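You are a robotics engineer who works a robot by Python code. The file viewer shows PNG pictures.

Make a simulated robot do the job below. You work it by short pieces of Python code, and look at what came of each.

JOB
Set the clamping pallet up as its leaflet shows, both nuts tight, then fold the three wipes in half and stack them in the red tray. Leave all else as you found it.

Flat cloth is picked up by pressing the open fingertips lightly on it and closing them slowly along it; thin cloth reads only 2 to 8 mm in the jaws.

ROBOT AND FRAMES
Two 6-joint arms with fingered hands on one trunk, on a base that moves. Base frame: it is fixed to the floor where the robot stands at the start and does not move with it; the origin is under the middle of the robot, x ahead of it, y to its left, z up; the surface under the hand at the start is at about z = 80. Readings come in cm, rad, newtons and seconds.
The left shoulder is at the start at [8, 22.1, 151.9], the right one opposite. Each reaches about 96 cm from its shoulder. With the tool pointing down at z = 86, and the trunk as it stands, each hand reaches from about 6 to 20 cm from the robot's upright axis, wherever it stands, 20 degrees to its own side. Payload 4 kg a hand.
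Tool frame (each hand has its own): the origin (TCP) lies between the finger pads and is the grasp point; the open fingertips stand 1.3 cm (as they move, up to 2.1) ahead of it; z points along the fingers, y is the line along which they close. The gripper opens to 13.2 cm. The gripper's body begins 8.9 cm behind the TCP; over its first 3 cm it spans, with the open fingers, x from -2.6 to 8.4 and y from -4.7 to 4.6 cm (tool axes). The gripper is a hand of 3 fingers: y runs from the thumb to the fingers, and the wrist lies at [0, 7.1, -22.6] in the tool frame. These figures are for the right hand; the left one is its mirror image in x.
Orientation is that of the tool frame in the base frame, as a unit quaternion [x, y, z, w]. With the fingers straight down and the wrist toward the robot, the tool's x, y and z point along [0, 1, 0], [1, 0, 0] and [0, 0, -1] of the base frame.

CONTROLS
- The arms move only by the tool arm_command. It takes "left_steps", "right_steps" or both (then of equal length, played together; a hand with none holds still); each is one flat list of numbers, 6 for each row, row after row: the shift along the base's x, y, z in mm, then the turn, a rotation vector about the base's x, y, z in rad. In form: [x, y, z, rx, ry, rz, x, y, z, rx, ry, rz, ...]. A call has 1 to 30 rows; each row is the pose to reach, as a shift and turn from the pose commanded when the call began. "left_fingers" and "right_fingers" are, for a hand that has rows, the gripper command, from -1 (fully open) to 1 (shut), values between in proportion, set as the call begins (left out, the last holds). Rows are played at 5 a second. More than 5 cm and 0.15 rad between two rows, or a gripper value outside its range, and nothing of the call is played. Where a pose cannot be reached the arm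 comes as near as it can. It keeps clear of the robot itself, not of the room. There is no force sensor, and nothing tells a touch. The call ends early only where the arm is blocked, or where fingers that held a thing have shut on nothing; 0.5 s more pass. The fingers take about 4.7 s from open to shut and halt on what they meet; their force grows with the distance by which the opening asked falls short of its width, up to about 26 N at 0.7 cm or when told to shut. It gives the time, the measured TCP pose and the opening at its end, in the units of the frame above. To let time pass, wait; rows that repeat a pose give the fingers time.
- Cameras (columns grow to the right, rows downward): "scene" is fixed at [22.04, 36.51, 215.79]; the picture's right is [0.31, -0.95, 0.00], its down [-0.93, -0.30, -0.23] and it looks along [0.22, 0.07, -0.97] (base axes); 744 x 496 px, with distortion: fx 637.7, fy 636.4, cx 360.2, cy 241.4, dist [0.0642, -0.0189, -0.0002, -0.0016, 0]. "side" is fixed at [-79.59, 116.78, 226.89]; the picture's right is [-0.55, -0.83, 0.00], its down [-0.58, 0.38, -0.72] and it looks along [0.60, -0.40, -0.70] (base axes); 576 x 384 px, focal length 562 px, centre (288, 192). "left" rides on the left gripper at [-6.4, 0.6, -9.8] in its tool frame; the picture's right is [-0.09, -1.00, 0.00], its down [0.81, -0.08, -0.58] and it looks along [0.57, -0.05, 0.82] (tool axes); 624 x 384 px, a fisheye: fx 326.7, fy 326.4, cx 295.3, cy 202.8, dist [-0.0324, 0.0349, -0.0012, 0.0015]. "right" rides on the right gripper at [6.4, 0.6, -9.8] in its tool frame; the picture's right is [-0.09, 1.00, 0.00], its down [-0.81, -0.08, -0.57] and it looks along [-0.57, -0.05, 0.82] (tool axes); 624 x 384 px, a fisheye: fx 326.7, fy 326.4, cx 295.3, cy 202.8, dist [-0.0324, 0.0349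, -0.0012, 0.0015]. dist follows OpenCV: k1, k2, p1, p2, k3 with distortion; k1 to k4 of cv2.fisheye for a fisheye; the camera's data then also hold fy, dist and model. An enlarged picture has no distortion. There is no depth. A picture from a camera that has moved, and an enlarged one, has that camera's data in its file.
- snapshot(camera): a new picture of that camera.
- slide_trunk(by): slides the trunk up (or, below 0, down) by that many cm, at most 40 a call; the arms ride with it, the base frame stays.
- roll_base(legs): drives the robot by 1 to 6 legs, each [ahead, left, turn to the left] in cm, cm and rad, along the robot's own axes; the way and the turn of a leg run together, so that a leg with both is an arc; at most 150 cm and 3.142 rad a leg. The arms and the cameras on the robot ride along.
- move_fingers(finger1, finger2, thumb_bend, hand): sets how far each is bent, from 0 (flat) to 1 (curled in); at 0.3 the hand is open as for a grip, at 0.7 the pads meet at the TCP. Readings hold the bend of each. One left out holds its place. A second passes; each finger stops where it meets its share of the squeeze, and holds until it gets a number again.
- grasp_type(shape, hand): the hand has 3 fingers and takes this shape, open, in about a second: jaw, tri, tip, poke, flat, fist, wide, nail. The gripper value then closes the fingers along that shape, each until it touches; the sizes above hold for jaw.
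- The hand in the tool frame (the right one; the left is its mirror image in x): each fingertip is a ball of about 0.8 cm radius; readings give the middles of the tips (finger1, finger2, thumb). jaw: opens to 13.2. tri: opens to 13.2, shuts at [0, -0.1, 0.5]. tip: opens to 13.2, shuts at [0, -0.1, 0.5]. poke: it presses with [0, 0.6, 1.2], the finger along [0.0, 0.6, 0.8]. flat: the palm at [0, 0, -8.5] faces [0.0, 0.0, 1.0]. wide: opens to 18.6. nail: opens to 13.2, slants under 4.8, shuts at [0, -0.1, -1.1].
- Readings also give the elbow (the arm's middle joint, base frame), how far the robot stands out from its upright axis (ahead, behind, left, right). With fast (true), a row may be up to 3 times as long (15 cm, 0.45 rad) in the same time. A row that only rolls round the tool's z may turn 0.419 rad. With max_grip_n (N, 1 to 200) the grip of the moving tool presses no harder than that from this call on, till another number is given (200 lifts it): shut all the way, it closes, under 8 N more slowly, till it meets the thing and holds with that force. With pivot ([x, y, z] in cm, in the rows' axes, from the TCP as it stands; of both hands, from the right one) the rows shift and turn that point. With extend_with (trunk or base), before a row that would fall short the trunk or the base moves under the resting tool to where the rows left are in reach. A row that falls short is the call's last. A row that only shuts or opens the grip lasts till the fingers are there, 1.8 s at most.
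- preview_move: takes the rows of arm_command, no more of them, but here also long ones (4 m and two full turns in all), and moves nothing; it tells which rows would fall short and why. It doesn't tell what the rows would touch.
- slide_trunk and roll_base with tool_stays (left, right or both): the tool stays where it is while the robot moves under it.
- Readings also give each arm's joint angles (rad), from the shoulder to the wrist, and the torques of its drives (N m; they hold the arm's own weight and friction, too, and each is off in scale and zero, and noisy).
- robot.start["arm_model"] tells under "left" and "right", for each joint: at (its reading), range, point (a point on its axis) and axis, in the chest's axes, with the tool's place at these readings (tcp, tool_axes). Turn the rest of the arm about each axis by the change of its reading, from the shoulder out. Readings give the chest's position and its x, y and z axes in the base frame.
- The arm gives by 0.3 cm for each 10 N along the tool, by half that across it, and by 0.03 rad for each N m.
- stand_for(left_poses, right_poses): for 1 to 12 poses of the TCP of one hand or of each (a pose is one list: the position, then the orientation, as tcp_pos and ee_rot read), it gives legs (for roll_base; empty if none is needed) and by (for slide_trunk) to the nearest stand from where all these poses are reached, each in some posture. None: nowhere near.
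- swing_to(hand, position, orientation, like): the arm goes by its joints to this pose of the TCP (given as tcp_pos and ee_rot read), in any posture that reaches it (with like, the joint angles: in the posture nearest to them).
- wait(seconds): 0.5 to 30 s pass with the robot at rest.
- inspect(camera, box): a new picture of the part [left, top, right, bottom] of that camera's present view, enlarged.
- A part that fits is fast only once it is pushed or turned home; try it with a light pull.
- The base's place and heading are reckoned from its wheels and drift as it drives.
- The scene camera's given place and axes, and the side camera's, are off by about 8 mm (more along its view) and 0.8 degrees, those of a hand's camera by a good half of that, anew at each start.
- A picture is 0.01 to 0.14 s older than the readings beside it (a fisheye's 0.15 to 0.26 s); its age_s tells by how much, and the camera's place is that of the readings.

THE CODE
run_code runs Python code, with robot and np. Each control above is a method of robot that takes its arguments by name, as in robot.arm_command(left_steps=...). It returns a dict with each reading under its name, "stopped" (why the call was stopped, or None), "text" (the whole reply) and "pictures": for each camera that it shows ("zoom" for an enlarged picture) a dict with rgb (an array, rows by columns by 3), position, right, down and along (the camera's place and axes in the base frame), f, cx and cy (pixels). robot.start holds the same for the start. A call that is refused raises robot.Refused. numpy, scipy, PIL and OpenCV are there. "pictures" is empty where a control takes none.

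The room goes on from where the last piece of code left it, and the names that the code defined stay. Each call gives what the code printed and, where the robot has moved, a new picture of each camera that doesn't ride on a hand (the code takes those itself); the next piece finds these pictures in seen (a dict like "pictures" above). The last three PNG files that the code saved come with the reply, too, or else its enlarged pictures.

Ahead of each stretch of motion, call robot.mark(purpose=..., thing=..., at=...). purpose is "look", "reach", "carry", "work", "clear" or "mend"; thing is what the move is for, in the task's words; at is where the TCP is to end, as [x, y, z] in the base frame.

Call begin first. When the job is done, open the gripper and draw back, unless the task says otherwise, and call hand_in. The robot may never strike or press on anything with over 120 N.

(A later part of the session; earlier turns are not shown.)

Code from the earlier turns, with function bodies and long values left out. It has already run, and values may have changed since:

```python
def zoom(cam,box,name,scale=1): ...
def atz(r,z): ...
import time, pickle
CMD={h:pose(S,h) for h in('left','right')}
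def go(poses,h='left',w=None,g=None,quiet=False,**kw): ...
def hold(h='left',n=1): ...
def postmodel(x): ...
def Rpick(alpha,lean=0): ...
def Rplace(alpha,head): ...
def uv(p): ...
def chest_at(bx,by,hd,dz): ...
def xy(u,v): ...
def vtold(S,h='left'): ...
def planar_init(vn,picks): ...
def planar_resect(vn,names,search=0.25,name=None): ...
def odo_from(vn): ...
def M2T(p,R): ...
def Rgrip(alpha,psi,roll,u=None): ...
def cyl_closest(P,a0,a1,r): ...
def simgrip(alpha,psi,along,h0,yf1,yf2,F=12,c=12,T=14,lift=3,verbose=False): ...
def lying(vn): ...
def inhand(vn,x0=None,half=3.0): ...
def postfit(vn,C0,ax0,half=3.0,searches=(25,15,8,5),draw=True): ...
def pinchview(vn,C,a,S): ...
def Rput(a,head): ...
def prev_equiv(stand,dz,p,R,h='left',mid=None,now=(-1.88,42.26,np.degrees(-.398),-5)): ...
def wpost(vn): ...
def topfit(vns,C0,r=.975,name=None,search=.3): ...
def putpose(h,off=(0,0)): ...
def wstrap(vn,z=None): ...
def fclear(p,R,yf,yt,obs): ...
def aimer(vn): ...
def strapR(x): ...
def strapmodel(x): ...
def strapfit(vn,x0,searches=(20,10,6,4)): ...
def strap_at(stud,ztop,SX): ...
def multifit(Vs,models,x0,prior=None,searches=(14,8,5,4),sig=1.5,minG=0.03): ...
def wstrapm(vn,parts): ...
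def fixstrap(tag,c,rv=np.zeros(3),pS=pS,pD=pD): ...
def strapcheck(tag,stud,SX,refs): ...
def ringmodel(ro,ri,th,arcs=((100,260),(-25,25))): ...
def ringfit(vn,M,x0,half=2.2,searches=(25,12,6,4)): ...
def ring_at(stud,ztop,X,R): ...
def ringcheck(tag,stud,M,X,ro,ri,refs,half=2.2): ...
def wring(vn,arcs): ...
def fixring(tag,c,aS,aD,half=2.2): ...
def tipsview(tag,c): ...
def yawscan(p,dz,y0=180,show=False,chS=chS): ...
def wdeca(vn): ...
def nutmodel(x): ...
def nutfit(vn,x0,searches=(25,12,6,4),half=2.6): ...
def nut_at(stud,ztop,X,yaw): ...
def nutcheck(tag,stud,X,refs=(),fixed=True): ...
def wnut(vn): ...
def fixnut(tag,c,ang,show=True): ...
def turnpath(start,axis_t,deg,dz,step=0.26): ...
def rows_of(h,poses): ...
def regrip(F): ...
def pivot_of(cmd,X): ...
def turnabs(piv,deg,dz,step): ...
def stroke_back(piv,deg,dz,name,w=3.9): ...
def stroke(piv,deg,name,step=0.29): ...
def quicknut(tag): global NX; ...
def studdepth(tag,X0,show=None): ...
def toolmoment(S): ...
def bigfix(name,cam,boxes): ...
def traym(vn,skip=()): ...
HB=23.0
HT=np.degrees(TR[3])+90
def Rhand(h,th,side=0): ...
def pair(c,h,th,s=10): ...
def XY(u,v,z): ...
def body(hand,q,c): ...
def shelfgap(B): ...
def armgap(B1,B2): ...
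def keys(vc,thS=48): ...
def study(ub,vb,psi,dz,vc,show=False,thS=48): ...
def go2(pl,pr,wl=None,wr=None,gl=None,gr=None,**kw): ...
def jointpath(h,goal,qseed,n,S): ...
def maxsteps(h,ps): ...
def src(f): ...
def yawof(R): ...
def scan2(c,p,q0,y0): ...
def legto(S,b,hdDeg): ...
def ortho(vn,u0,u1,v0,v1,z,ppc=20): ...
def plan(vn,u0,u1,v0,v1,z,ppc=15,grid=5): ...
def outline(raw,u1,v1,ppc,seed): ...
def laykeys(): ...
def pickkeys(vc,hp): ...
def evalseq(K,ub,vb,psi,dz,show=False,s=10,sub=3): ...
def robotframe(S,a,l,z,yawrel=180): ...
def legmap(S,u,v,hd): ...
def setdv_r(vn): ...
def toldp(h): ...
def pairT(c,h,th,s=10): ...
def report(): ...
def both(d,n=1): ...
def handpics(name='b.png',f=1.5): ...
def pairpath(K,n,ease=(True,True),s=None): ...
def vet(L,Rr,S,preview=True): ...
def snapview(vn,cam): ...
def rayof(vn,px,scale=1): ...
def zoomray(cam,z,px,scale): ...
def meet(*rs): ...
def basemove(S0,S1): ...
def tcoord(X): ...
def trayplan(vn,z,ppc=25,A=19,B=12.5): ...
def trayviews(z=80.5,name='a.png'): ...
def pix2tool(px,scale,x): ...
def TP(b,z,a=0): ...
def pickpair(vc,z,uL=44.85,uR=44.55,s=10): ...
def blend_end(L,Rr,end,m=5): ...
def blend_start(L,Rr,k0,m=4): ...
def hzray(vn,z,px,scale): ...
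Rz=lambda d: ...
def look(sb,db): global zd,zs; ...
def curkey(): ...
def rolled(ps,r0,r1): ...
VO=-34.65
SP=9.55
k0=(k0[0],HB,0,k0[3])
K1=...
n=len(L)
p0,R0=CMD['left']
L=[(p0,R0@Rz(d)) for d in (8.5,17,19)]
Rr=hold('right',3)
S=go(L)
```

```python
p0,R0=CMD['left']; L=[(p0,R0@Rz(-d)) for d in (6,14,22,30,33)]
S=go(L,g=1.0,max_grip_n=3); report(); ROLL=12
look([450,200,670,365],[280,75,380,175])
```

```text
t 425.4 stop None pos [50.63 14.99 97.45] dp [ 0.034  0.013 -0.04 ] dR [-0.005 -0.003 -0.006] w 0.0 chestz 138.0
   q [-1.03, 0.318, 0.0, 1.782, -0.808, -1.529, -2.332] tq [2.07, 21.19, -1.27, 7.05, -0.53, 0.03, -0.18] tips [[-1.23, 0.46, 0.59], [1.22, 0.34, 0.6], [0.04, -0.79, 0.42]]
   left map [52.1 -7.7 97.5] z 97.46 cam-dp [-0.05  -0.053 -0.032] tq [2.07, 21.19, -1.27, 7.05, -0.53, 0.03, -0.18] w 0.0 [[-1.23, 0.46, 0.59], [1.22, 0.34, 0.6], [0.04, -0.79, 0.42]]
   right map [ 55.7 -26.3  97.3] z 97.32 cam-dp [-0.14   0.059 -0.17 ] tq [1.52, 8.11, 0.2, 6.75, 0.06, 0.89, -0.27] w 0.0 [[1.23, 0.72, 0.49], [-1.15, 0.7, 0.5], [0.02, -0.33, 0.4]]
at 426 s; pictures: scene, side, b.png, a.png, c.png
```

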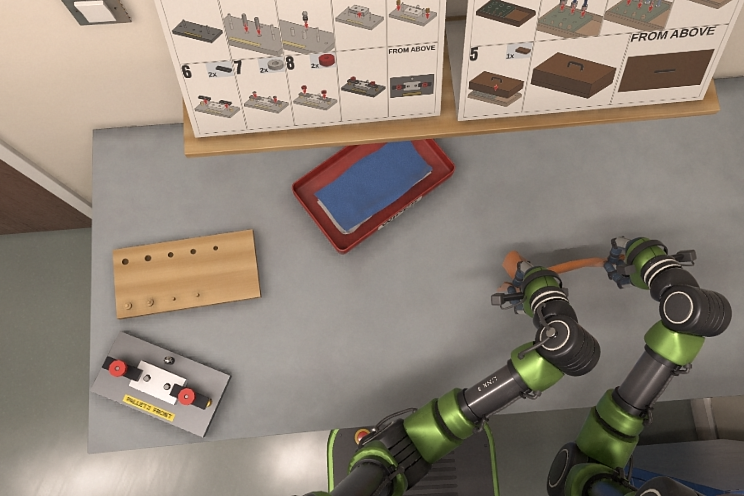

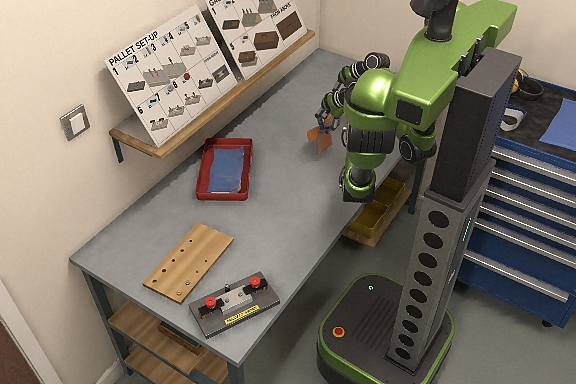

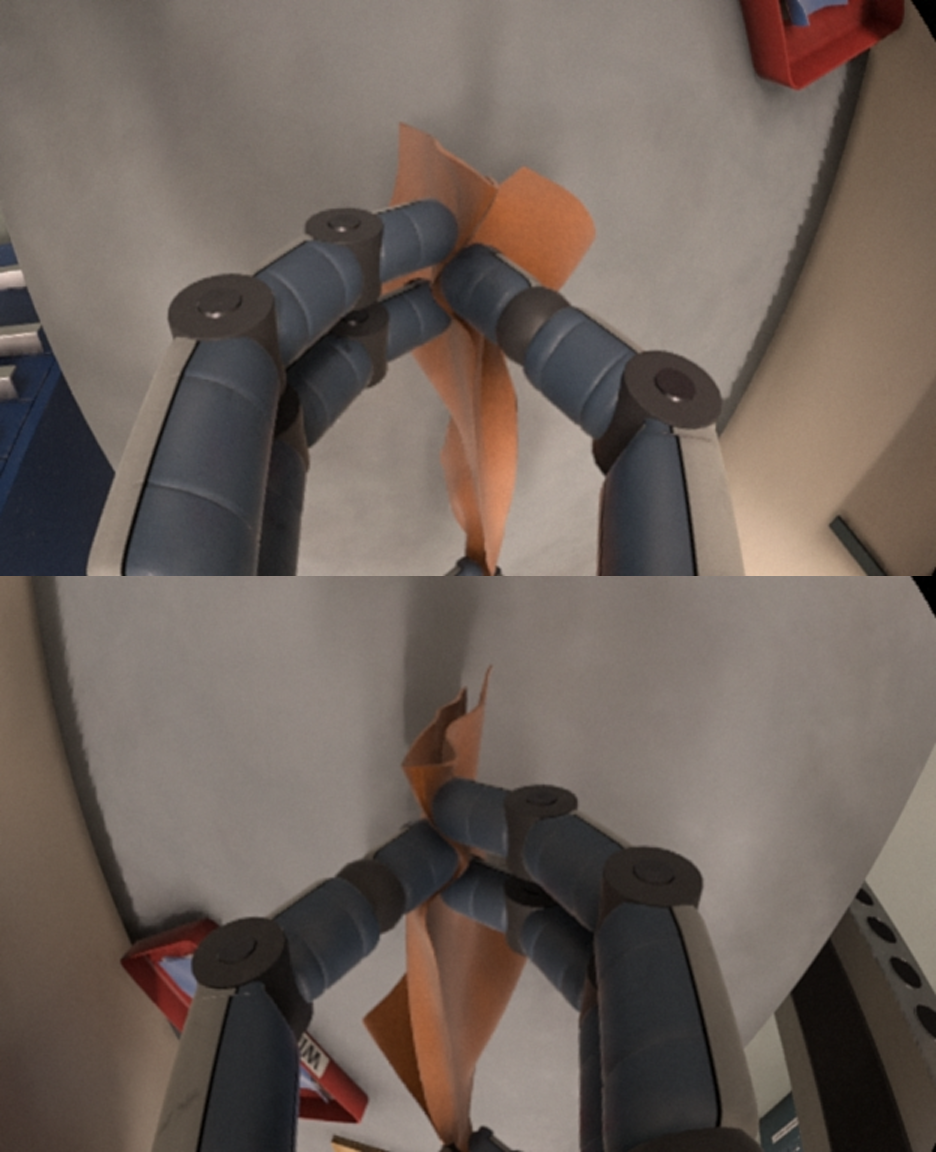

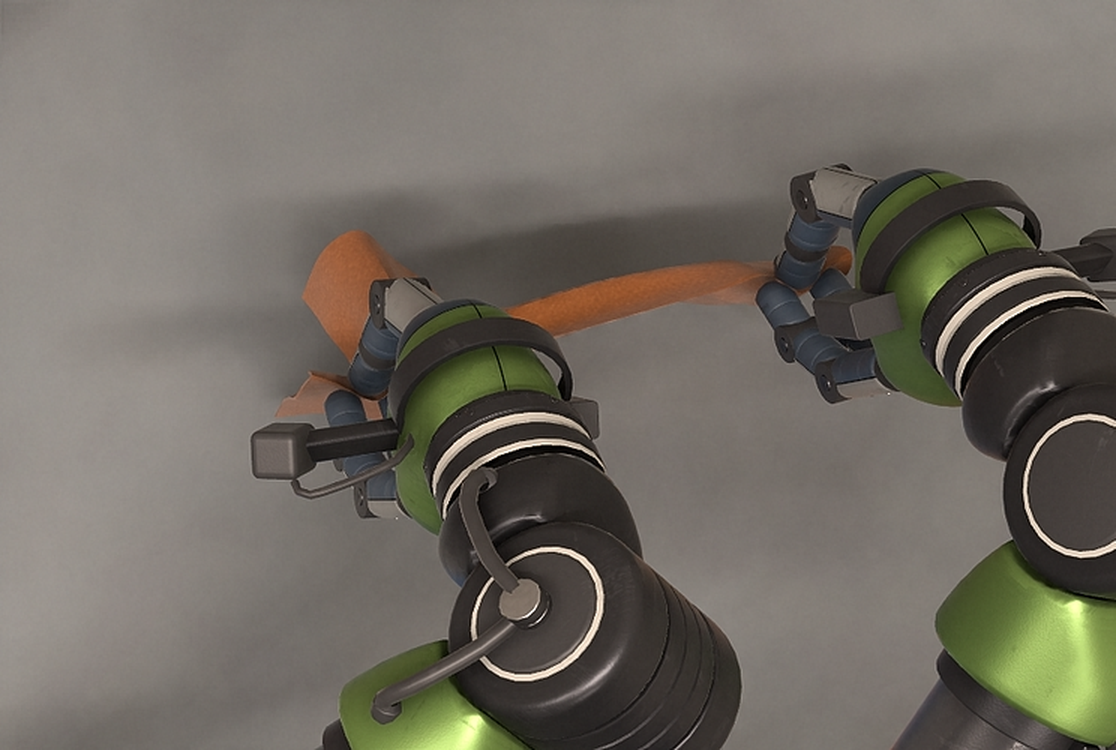

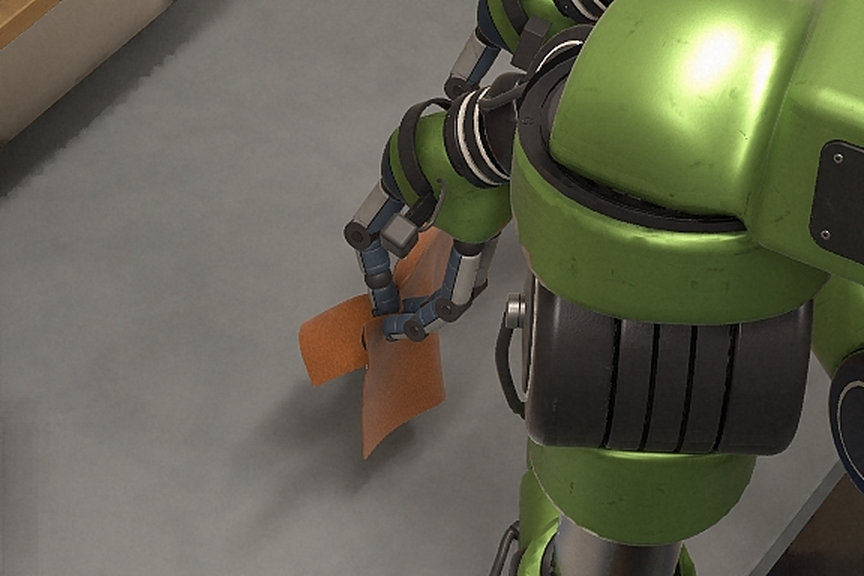

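```python
zl=zoom('left',[240,70,410,240],'a.png',1.7); zd=zoom('side',[300,115,345,160],'c.png',1.7); zs=zoom('scene',[490,240,550,300],'b.png',1.4)
```

```text
at 426 s; pictures: a.png, c.png, b.png
```

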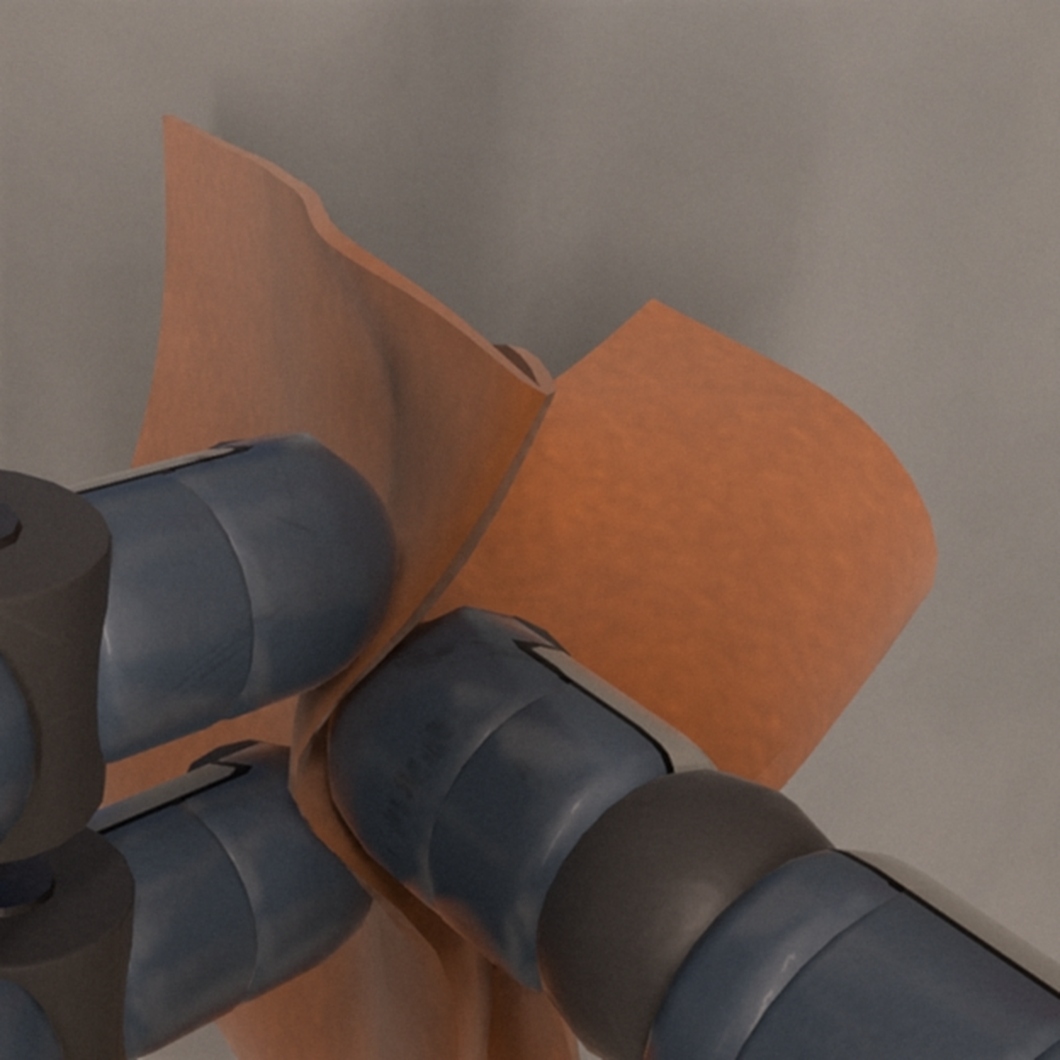

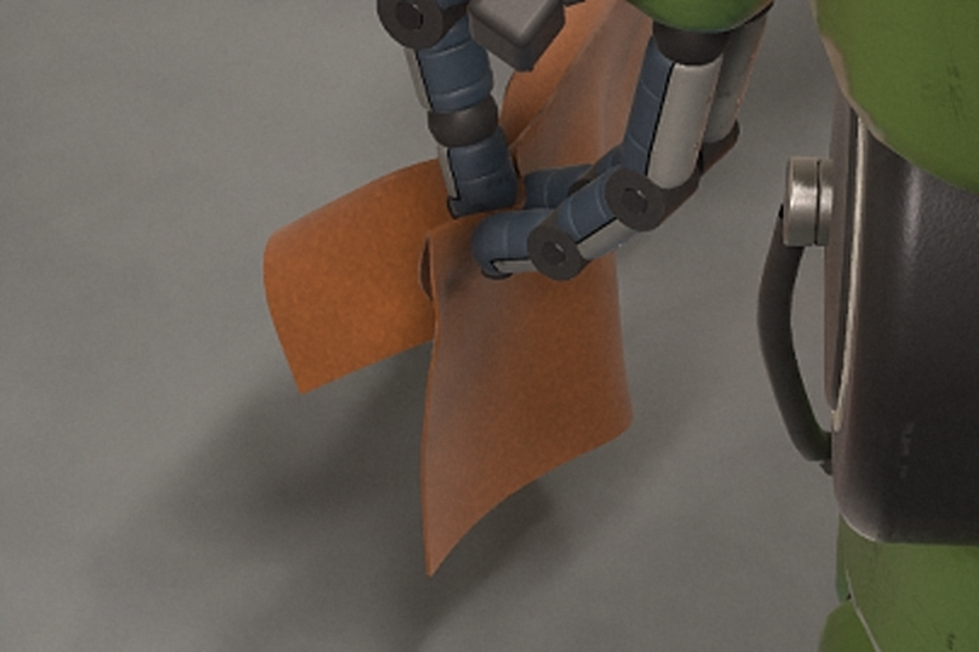

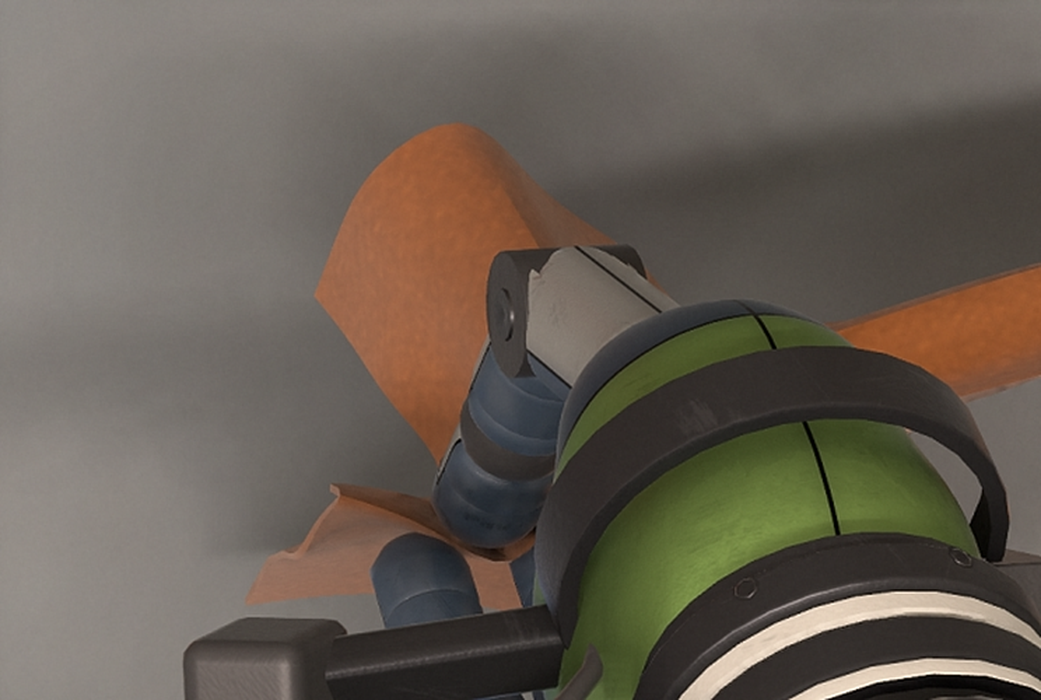

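```python
SP=9.45
K=[curkey(),(XY(60,-4,97.8),HB+18,27,SP),(TP(-13.5,97.9),HT-3,41,SP),(TP(-6,97.3),HT,48,SP),(TP(4.8,95.2),HT,52,SP)]
L,Rr=pairpath(K,21); L=rolled(L,12,14)
assert vet(L,Rr,S)
robot.mark(purpose='carry',thing='folded orange wipe into the red tray',at=[float(x) for x in L[-1][0]])
S=go2(L,Rr,gl=1.0,gr=1.0,max_grip_n=15); report()
look([275,125,385,205],[170,130,260,205])
```

```text
steps (np.float64(2.81), 0.052) (np.float64(2.83), 0.052) margins 0.48 0.34 err 0.00 shelf 3.3 arms 6.9 min|q5| 0.36
every row is in reach
t 430.9 left stop None pos [62.16 58.61 95.14] dp [-0.075  0.127 -0.05 ] dR [-0.002  0.002 -0.009] w 0.0 chestz 138.0
   q [-0.297, 0.218, 0.0, 1.51, -1.421, -0.728, -1.977] tq [1.6, 19.52, -1.3, 8.34, -0.62, 0.03, -0.06] tips [[-1.16, 0.31, 0.54], [1.22, 0.28, 0.62], [0.04, -0.79, 0.42]]
t 430.9 right stop None pos [77.75 48.02 95.13] dp [-0.095  0.193 -0.06 ] dR [-0.     0.004 -0.002] w 0.0 chestz 138.0
   q [-0.236, 0.559, 0.0, 0.991, 1.728, -0.354, 1.417] tq [1.36, 19.43, -0.32, 7.13, 0.29, -0.06, -0.12] tips [[1.23, 0.72, 0.49], [-1.21, 0.74, 0.6], [0.02, -0.33, 0.4]]
   left map [80.3 27.5 95.1] z 95.10 cam-dp [-0.127  0.061 -0.086] tq [1.6, 19.52, -1.3, 8.34, -0.62, 0.03, -0.06] w 0.0 [[-1.16, 0.31, 0.54], [1.22, 0.28, 0.62], [0.04, -0.79, 0.42]]
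   right map [90.4 11.6 95.1] z 95.08 cam-dp [-0.1    0.194 -0.112] tq [1.36, 19.43, -0.32, 7.13, 0.29, -0.06, -0.12] w 0.0 [[1.23, 0.72, 0.49], [-1.21, 0.74, 0.6], [0.02, -0.33, 0.4]]
at 432 s; pictures: scene, side, b.png, a.png, c.png
```

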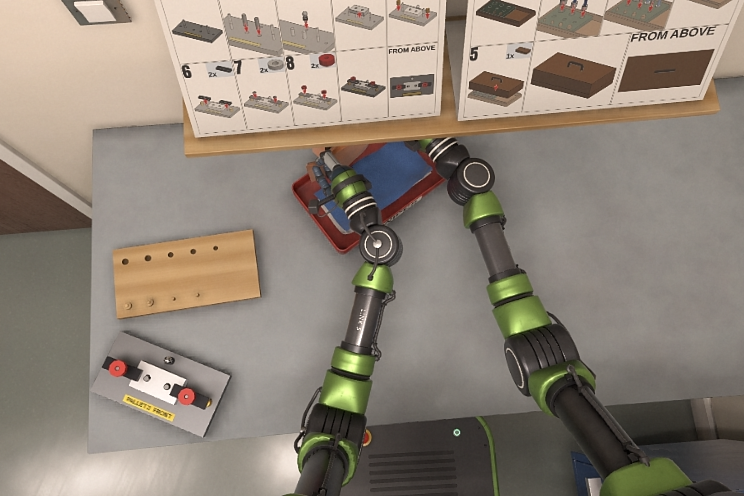

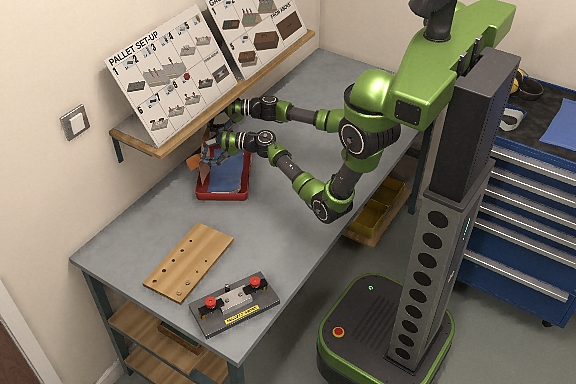

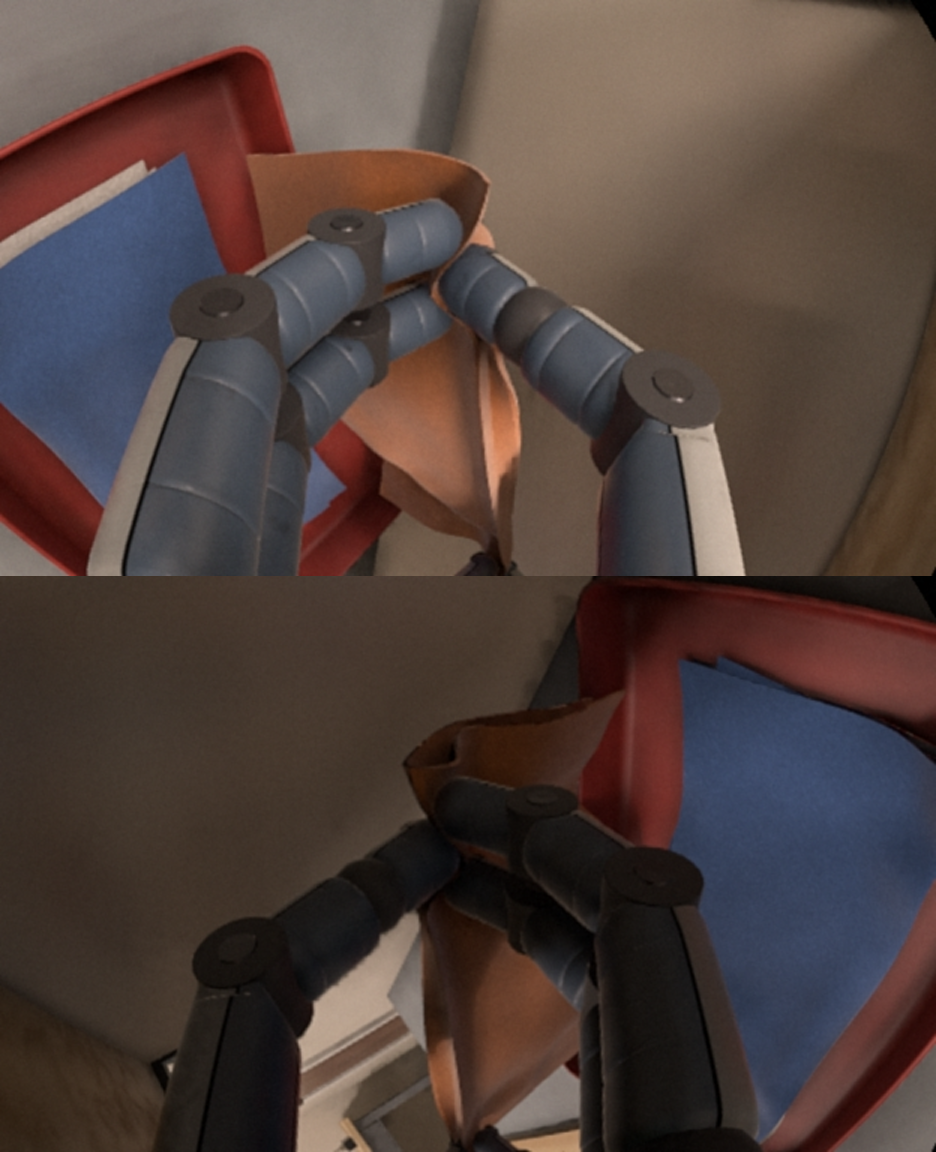

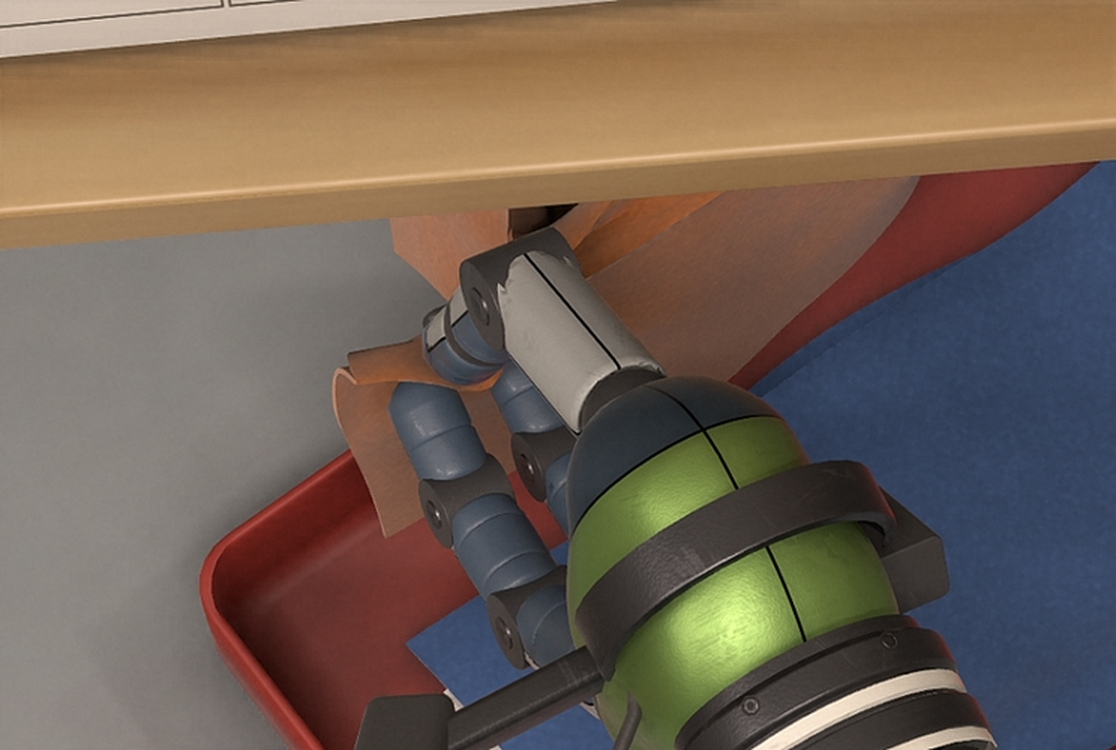

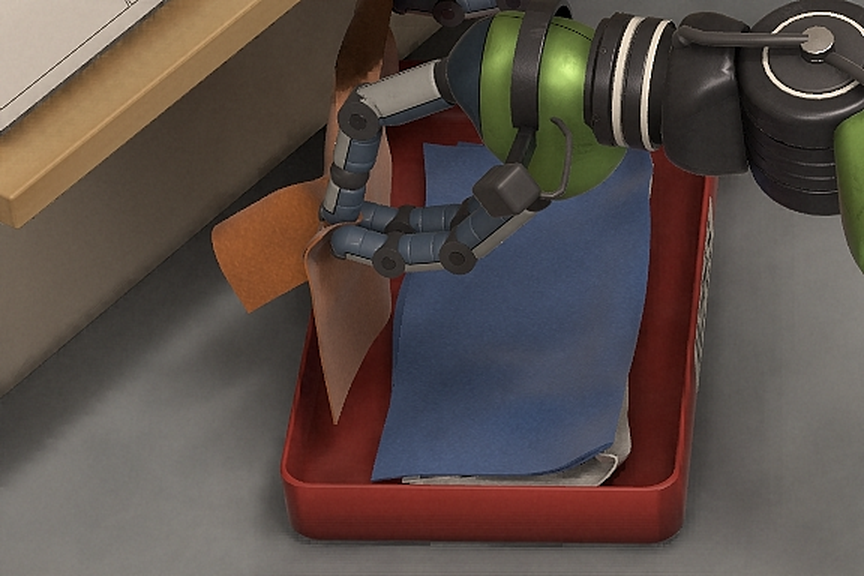

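```python
X,e=meet(rayof('hl',(247,154),1.5),zoomray('scene',zs,(386,537),1.5),zoomray('side',zd,(335,425),1.5)); print('near-left',tcoord(X),e)
X,e=meet(zoomray('scene',zs,(392,248),1.5),zoomray('side',zd,(247,313),1.5)); print('far-left',tcoord(X),e)
X,e=meet(rayof('hl',(380,493),1.5),rayof('hr',(624,690-576),1.5)); print('near-right',tcoord(X),e)
o,d=zoomray('side',zd,(212,235),1.5); print('tip',[tcoord(atz((o,d),zz)) for zz in (86,88,90,92)])
o,d=zoomray('side',zd,(390,316),1.5); print('near edge',[tcoord(atz((o,d),zz)) for zz in (82,83,84)])
zd=zoom('side',[186,140,226,180],'c.png',1.8); zs=zoom('scene',[300,140,360,185],'a.png',1.5); zr=zoom('right',[230,50,440,260],'b.png',1.5)
```

```text
near-left [11.6   6.79 83.79] [0.04, 0.04, 0.01]
far-left [ 7.93 11.11 87.62] [0.02, 0.02]
near-right [-11.32   6.59  84.39] [0.22, 0.22]
tip [array([ 0.47, 14.13, 86.  ]), array([ 2.76, 13.52, 88.  ]), array([ 5.04, 12.91, 90.  ]), array([ 7.32, 12.3 , 92.  ])]
near edge [array([ 1.83,  5.55, 82.  ]), array([ 2.93,  5.32, 83.  ]), array([ 4.04,  5.08, 84.  ])]
at 432 s; pictures: c.png, a.png, b.png
```

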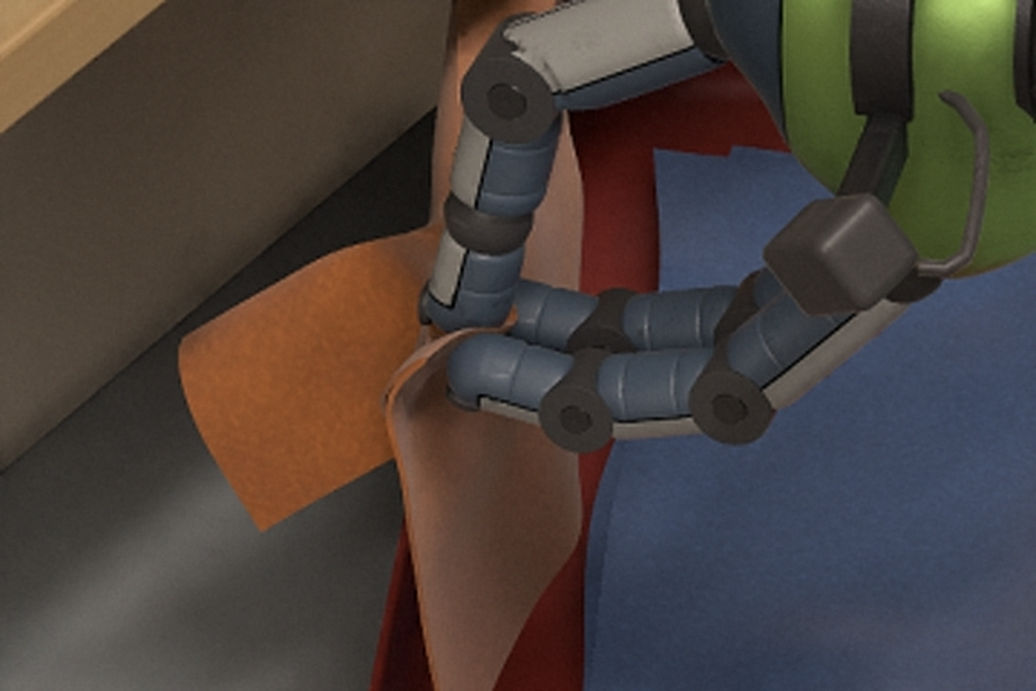

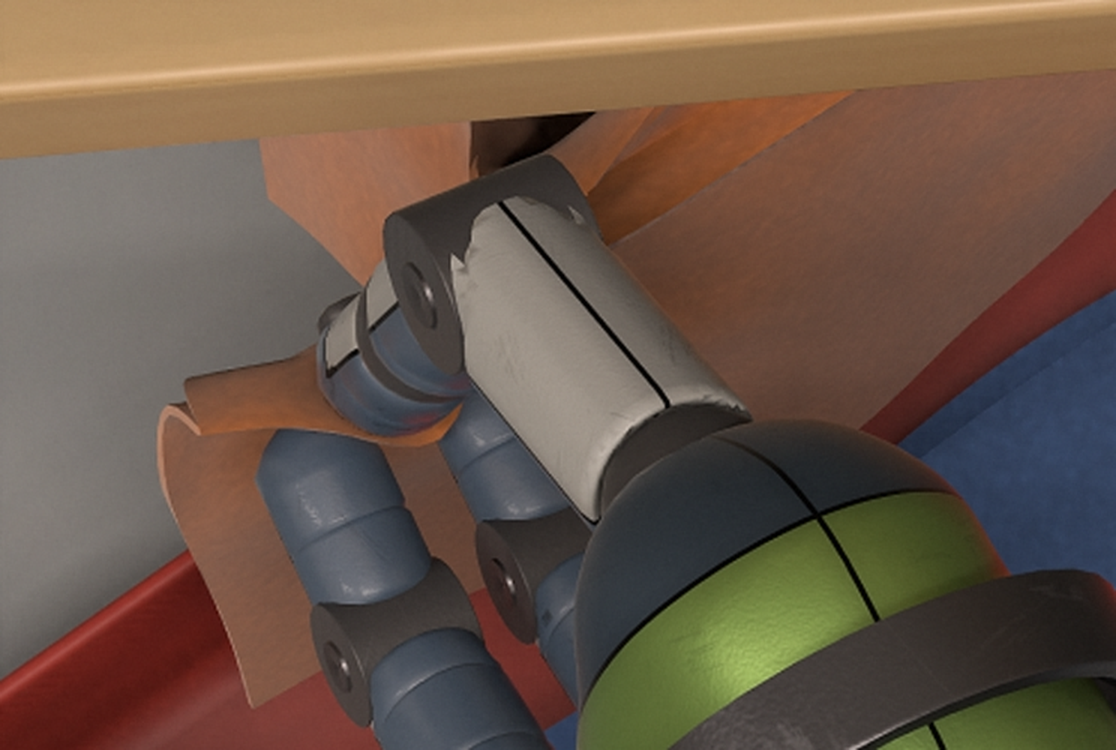

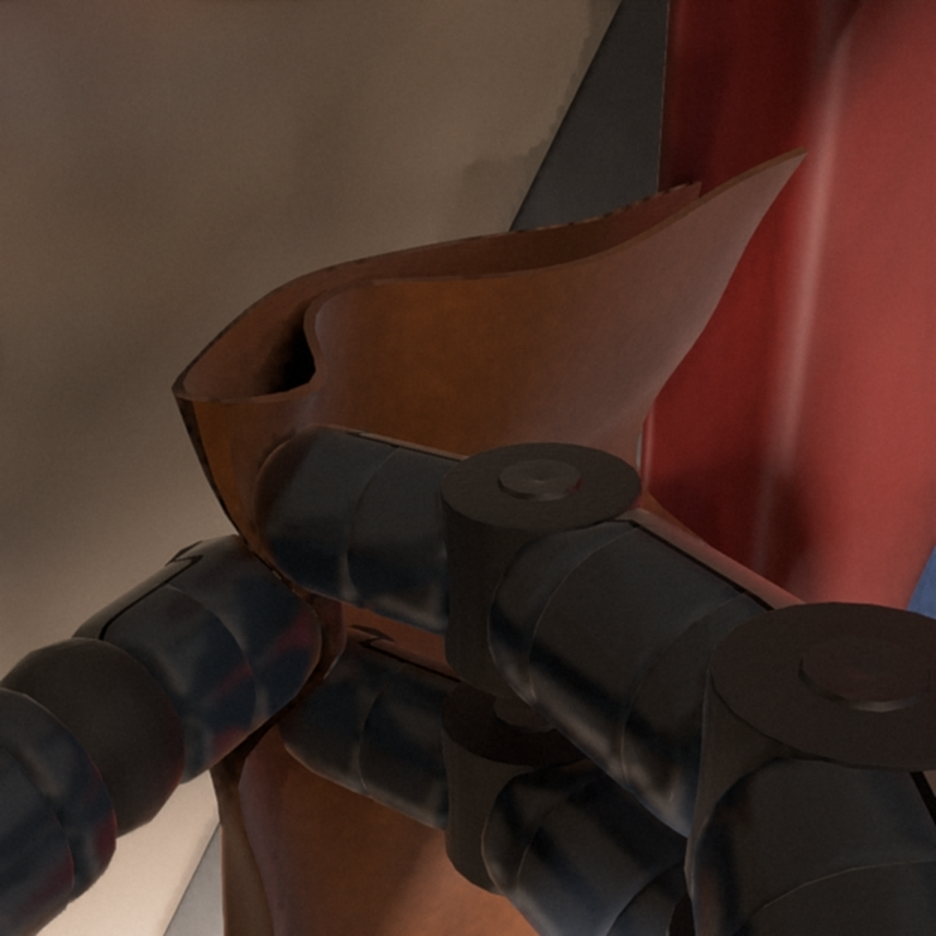

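```python
K=[curkey()]+[(TP(b,z),HT,th,s_) for b,z,th,s_ in ((4.9,94.0,50,SP),(4.1,92.9,46,SP),(2.5,91.3,41,SP),(0.2,89.3,34,SP),(-2.2,87.4,27,9.5),(-4.2,85.7,22,9.5),(-5.2,85.0,22,9.5))]
L,Rr=pairpath(K,16); n=len(L)
L=[(p,R@Rz(r)) for (p,R),r in zip(L,np.interp(np.arange(1,n+1),[0,6,16],[14,12,0]))]
assert vet(L,Rr,S)
robot.mark(purpose='carry',thing='folded orange wipe: lay it on the blue one in the tray',at=[float(x) for x in L[-1][0]])
S=go2(L,Rr); report()
time.sleep(1); handpics(); trayviews(81.4,'a.png'); zd=zoom('side',[180,130,270,205],'c.png',1.8)
```

```text
steps (np.float64(1.16), 0.053) (np.float64(1.16), 0.049) margins 0.89 0.53 err 0.00 shelf 4.1 arms 7.1 min|q5| 0.35
every row is in reach
t 435.4 left stop None pos [56.54 50.34 84.9 ] dp [-0.016  0.088 -0.09 ] dR [ 0.001 -0.002 -0.007] w 0.0 chestz 138.0
   q [-0.374, 0.206, 0.0, 1.511, -0.932, -1.115, -2.023] tq [1.87, 18.28, -1.33, 7.77, -0.65, -0.14, -0.17] tips [[-1.16, 0.31, 0.54], [1.22, 0.28, 0.62], [0.04, -0.79, 0.42]]
t 435.4 right stop None pos [72.12 39.7  84.88] dp [-0.128  0.16  -0.11 ] dR [-0.002  0.003 -0.   ] w 0.0 chestz 138.0
   q [-0.216, 0.466, 0.0, 1.133, 0.576, -0.63, 2.477] tq [2.36, 18.08, -0.23, 6.56, 0.07, 1.23, -0.19] tips [[1.23, 0.72, 0.49], [-1.21, 0.74, 0.6], [0.02, -0.33, 0.4]]
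   left map [71.8 22.2 84.9] z 84.87 cam-dp [-0.078 -0.006 -0.122] tq [1.87, 18.28, -1.33, 7.77, -0.65, -0.14, -0.17] w 0.0 [[-1.16, 0.31, 0.54], [1.22, 0.28, 0.62], [0.04, -0.79, 0.42]]
   right map [81.9  6.3 84.8] z 84.82 cam-dp [-0.117  0.166 -0.174] tq [2.36, 18.08, -0.23, 6.56, 0.07, 1.23, -0.19] w 0.0 [[1.23, 0.72, 0.49], [-1.21, 0.74, 0.6], [0.02, -0.33, 0.4]]
at 435 s; pictures: scene, side, b.png, a.png, c.png
```

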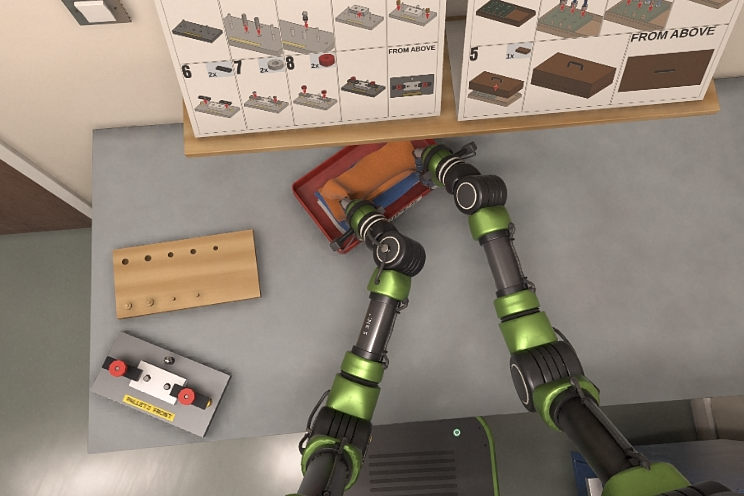

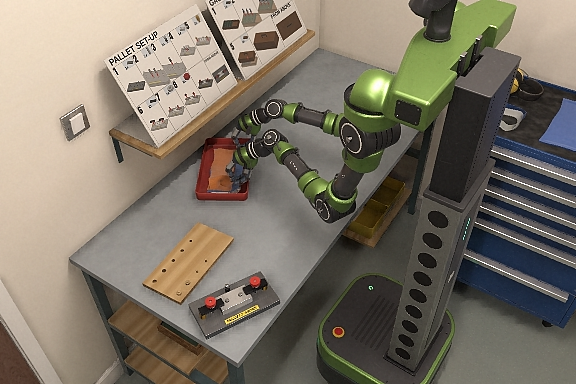

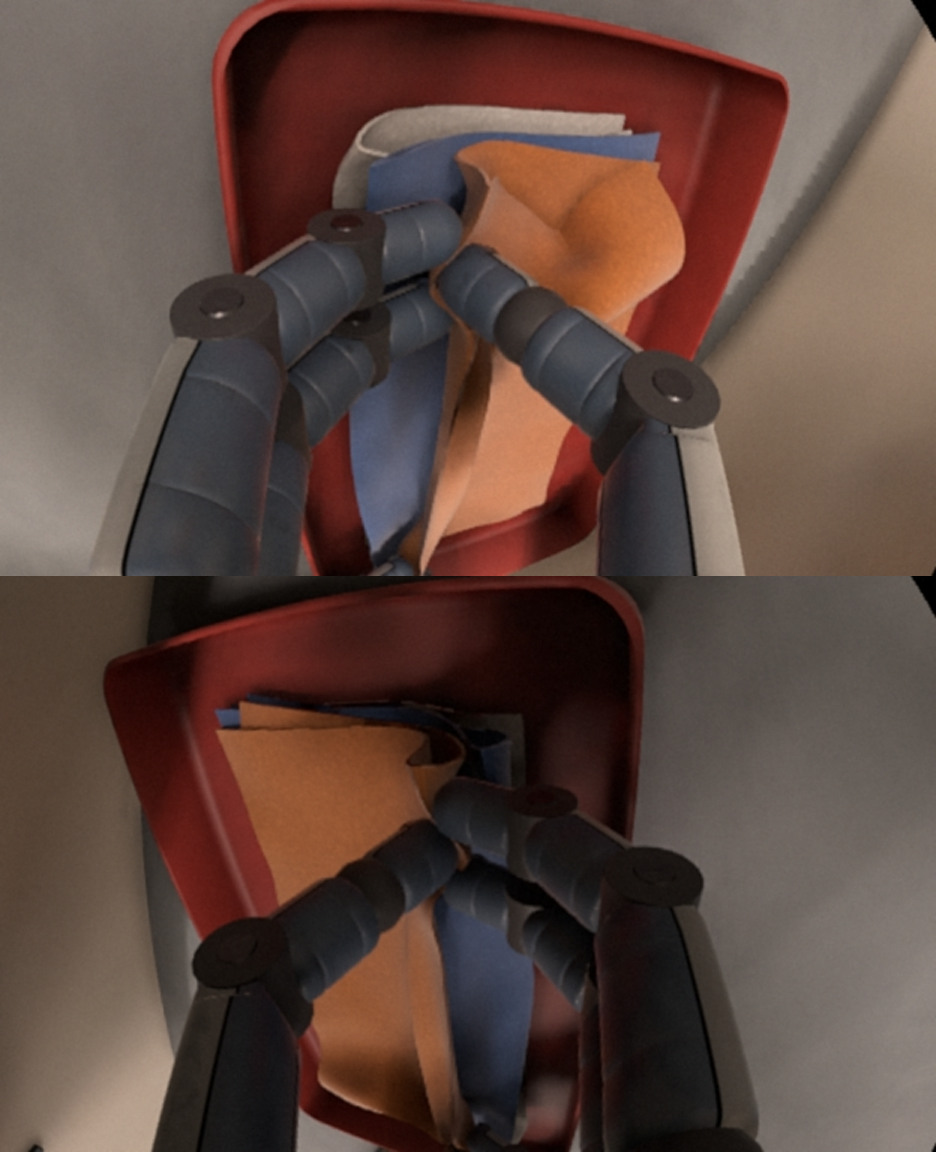

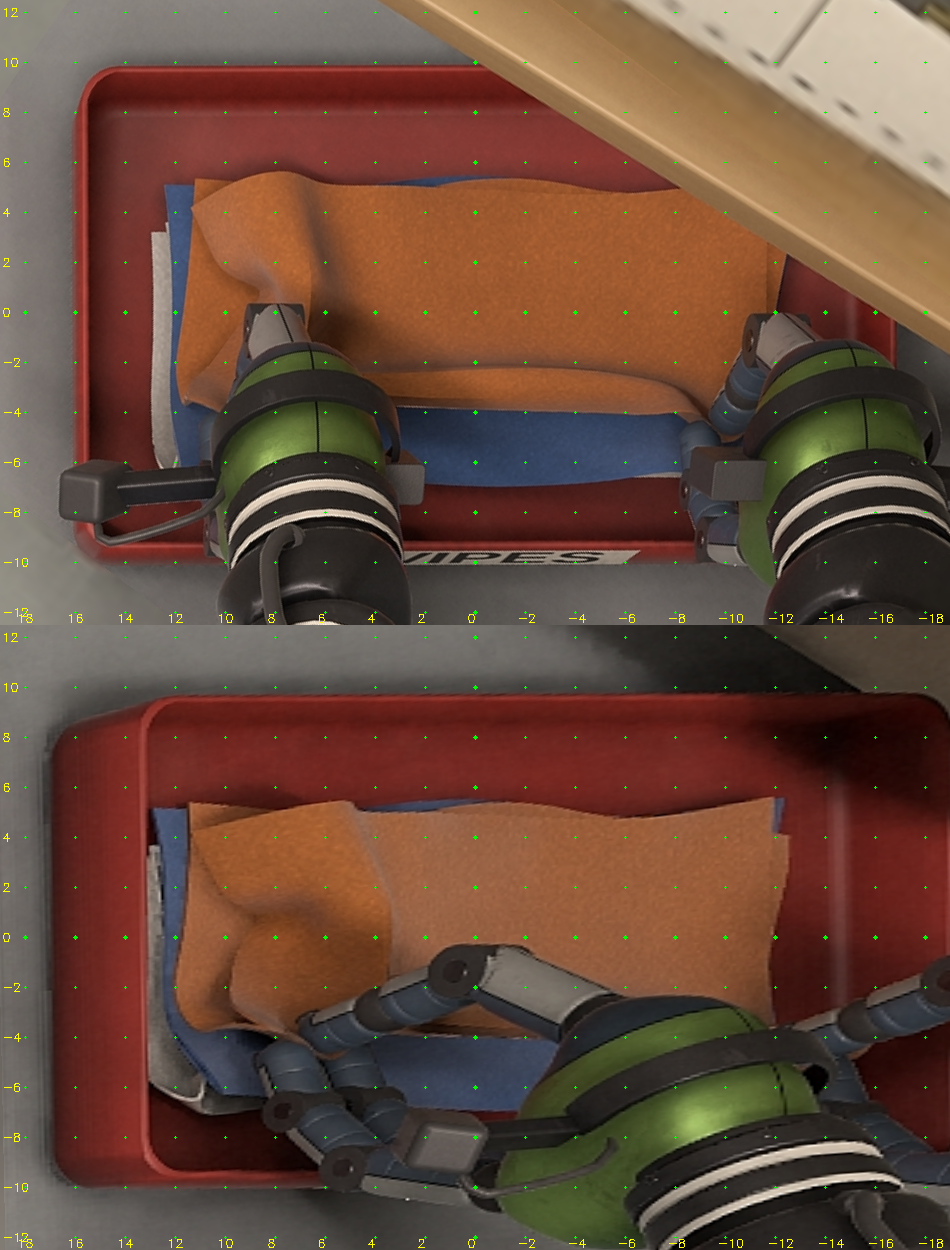

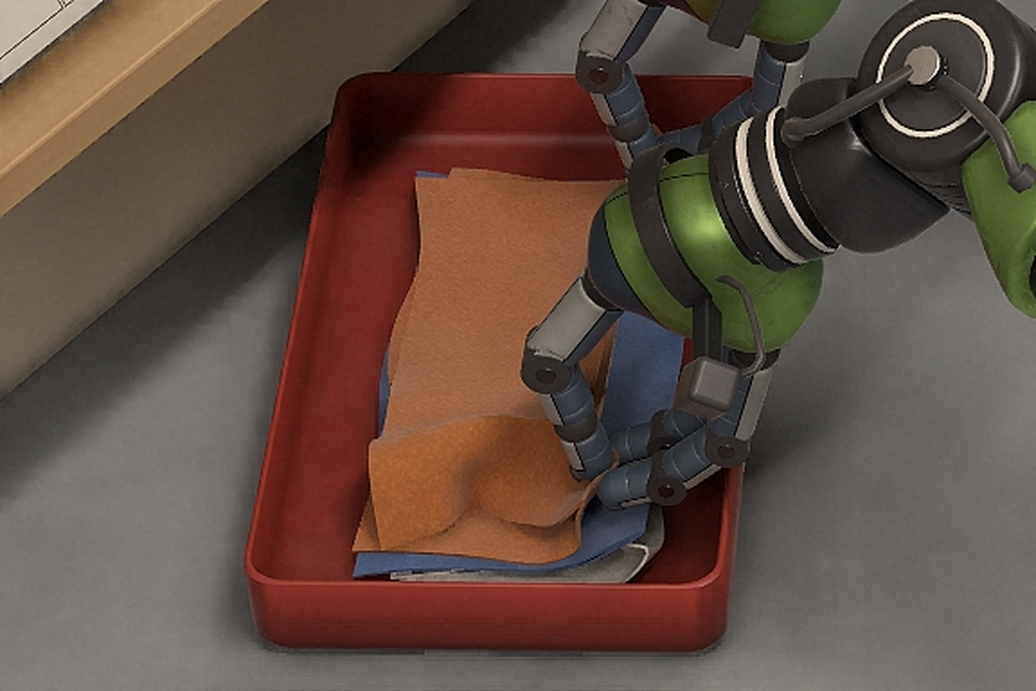

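```python
robot.mark(purpose='clear',thing='orange wipe in the red tray',at=[float(x) for x in pairT(TP(-8,88.8),HT,28)[0][0]])
S=go2(hold('left',1),hold('right',1),wl=1.3,wr=1.3)
K=[curkey(),(TP(-5.9,86.4),HT,25,9.6),(TP(-8,88.8),HT,28,9.7)]
L,Rr=pairpath(K,4,ease=(False,True)); vet(L,Rr,S,preview=False)
S=go2(L,Rr,wl=3.0,wr=3.0); report()
time.sleep(1); handpics(); trayviews(81.4,'a.png'); zd=zoom('side',[180,130,270,205],'c.png',1.8)
```

```text
t 436.5 left stop None pos [56.5  50.36 84.9 ] dp [-0.056  0.108 -0.09 ] dR [ 0.001 -0.002 -0.007] w 1.35 chestz 138.0
   q [-0.374, 0.206, 0.0, 1.511, -0.932, -1.117, -2.025] tq [0.83, 20.17, -1.38, 8.13, -0.49, 0.19, -0.01] tips [[-1.27, 1.54, 0.54], [1.13, 1.42, 0.49], [-0.02, -1.64, 0.35]]
t 436.5 right stop None pos [72.14 39.68 84.88] dp [-0.108  0.14  -0.11 ] dR [-0.002  0.003 -0.   ] w 1.52 chestz 138.0
   q [-0.216, 0.468, 0.0, 1.133, 0.576, -0.63, 2.477] tq [0.39, 17.27, 0.34, 7.01, 0.26, 0.67, -0.03] tips [[1.23, 1.5, 0.57], [-1.24, 1.52, 0.58], [0.01, -1.61, 0.41]]
steps (np.float64(1.54), 0.052) (np.float64(1.54), 0.052) margins 0.82 0.55 err 0.00 shelf 6.8 arms 7.2 min|q5| 0.63
t 437.8 left stop None pos [54.73 48.15 88.7 ] dp [-0.082  0.097 -0.09 ] dR [-0.003  0.002 -0.008] w 3.04 chestz 138.0
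   q [-0.456, 0.14, 0.0, 1.662, -1.037, -1.187, -2.009] tq [0.54, 17.88, -1.38, 7.82, -0.57, 0.14, -0.01] tips [[-1.22, 2.28, 0.54], [1.17, 2.38, 0.46], [0.01, -2.41, 0.37]]
t 437.8 right stop None pos [70.72 37.24 88.72] dp [-0.114  0.126 -0.07 ] dR [-0.004  0.    -0.002] w 3.1 chestz 138.0
   q [-0.18, 0.337, 0.0, 1.393, 0.625, -0.674, 2.464] tq [0.45, 15.53, 0.26, 7.32, 0.25, 0.71, 0.04] tips [[1.17, 2.29, 0.44], [-1.17, 2.26, 0.52], [-0.03, -2.33, 0.47]]
   left map [69.3 21.  88.7] z 88.66 cam-dp [-0.141 -0.003 -0.127] tq [0.54, 17.88, -1.38, 7.82, -0.57, 0.14, -0.01] w 3.04 [[-1.22, 2.28, 0.54], [1.17, 2.38, 0.46], [0.01, -2.41, 0.37]]
   right map [79.6  4.6 88.7] z 88.67 cam-dp [-0.105  0.121 -0.123] tq [0.45, 15.53, 0.26, 7.32, 0.25, 0.71, 0.04] w 3.1 [[1.17, 2.29, 0.44], [-1.17, 2.26, 0.52], [-0.03, -2.33, 0.47]]
at 438 s; pictures: scene, side, b.png, a.png, c.png
```

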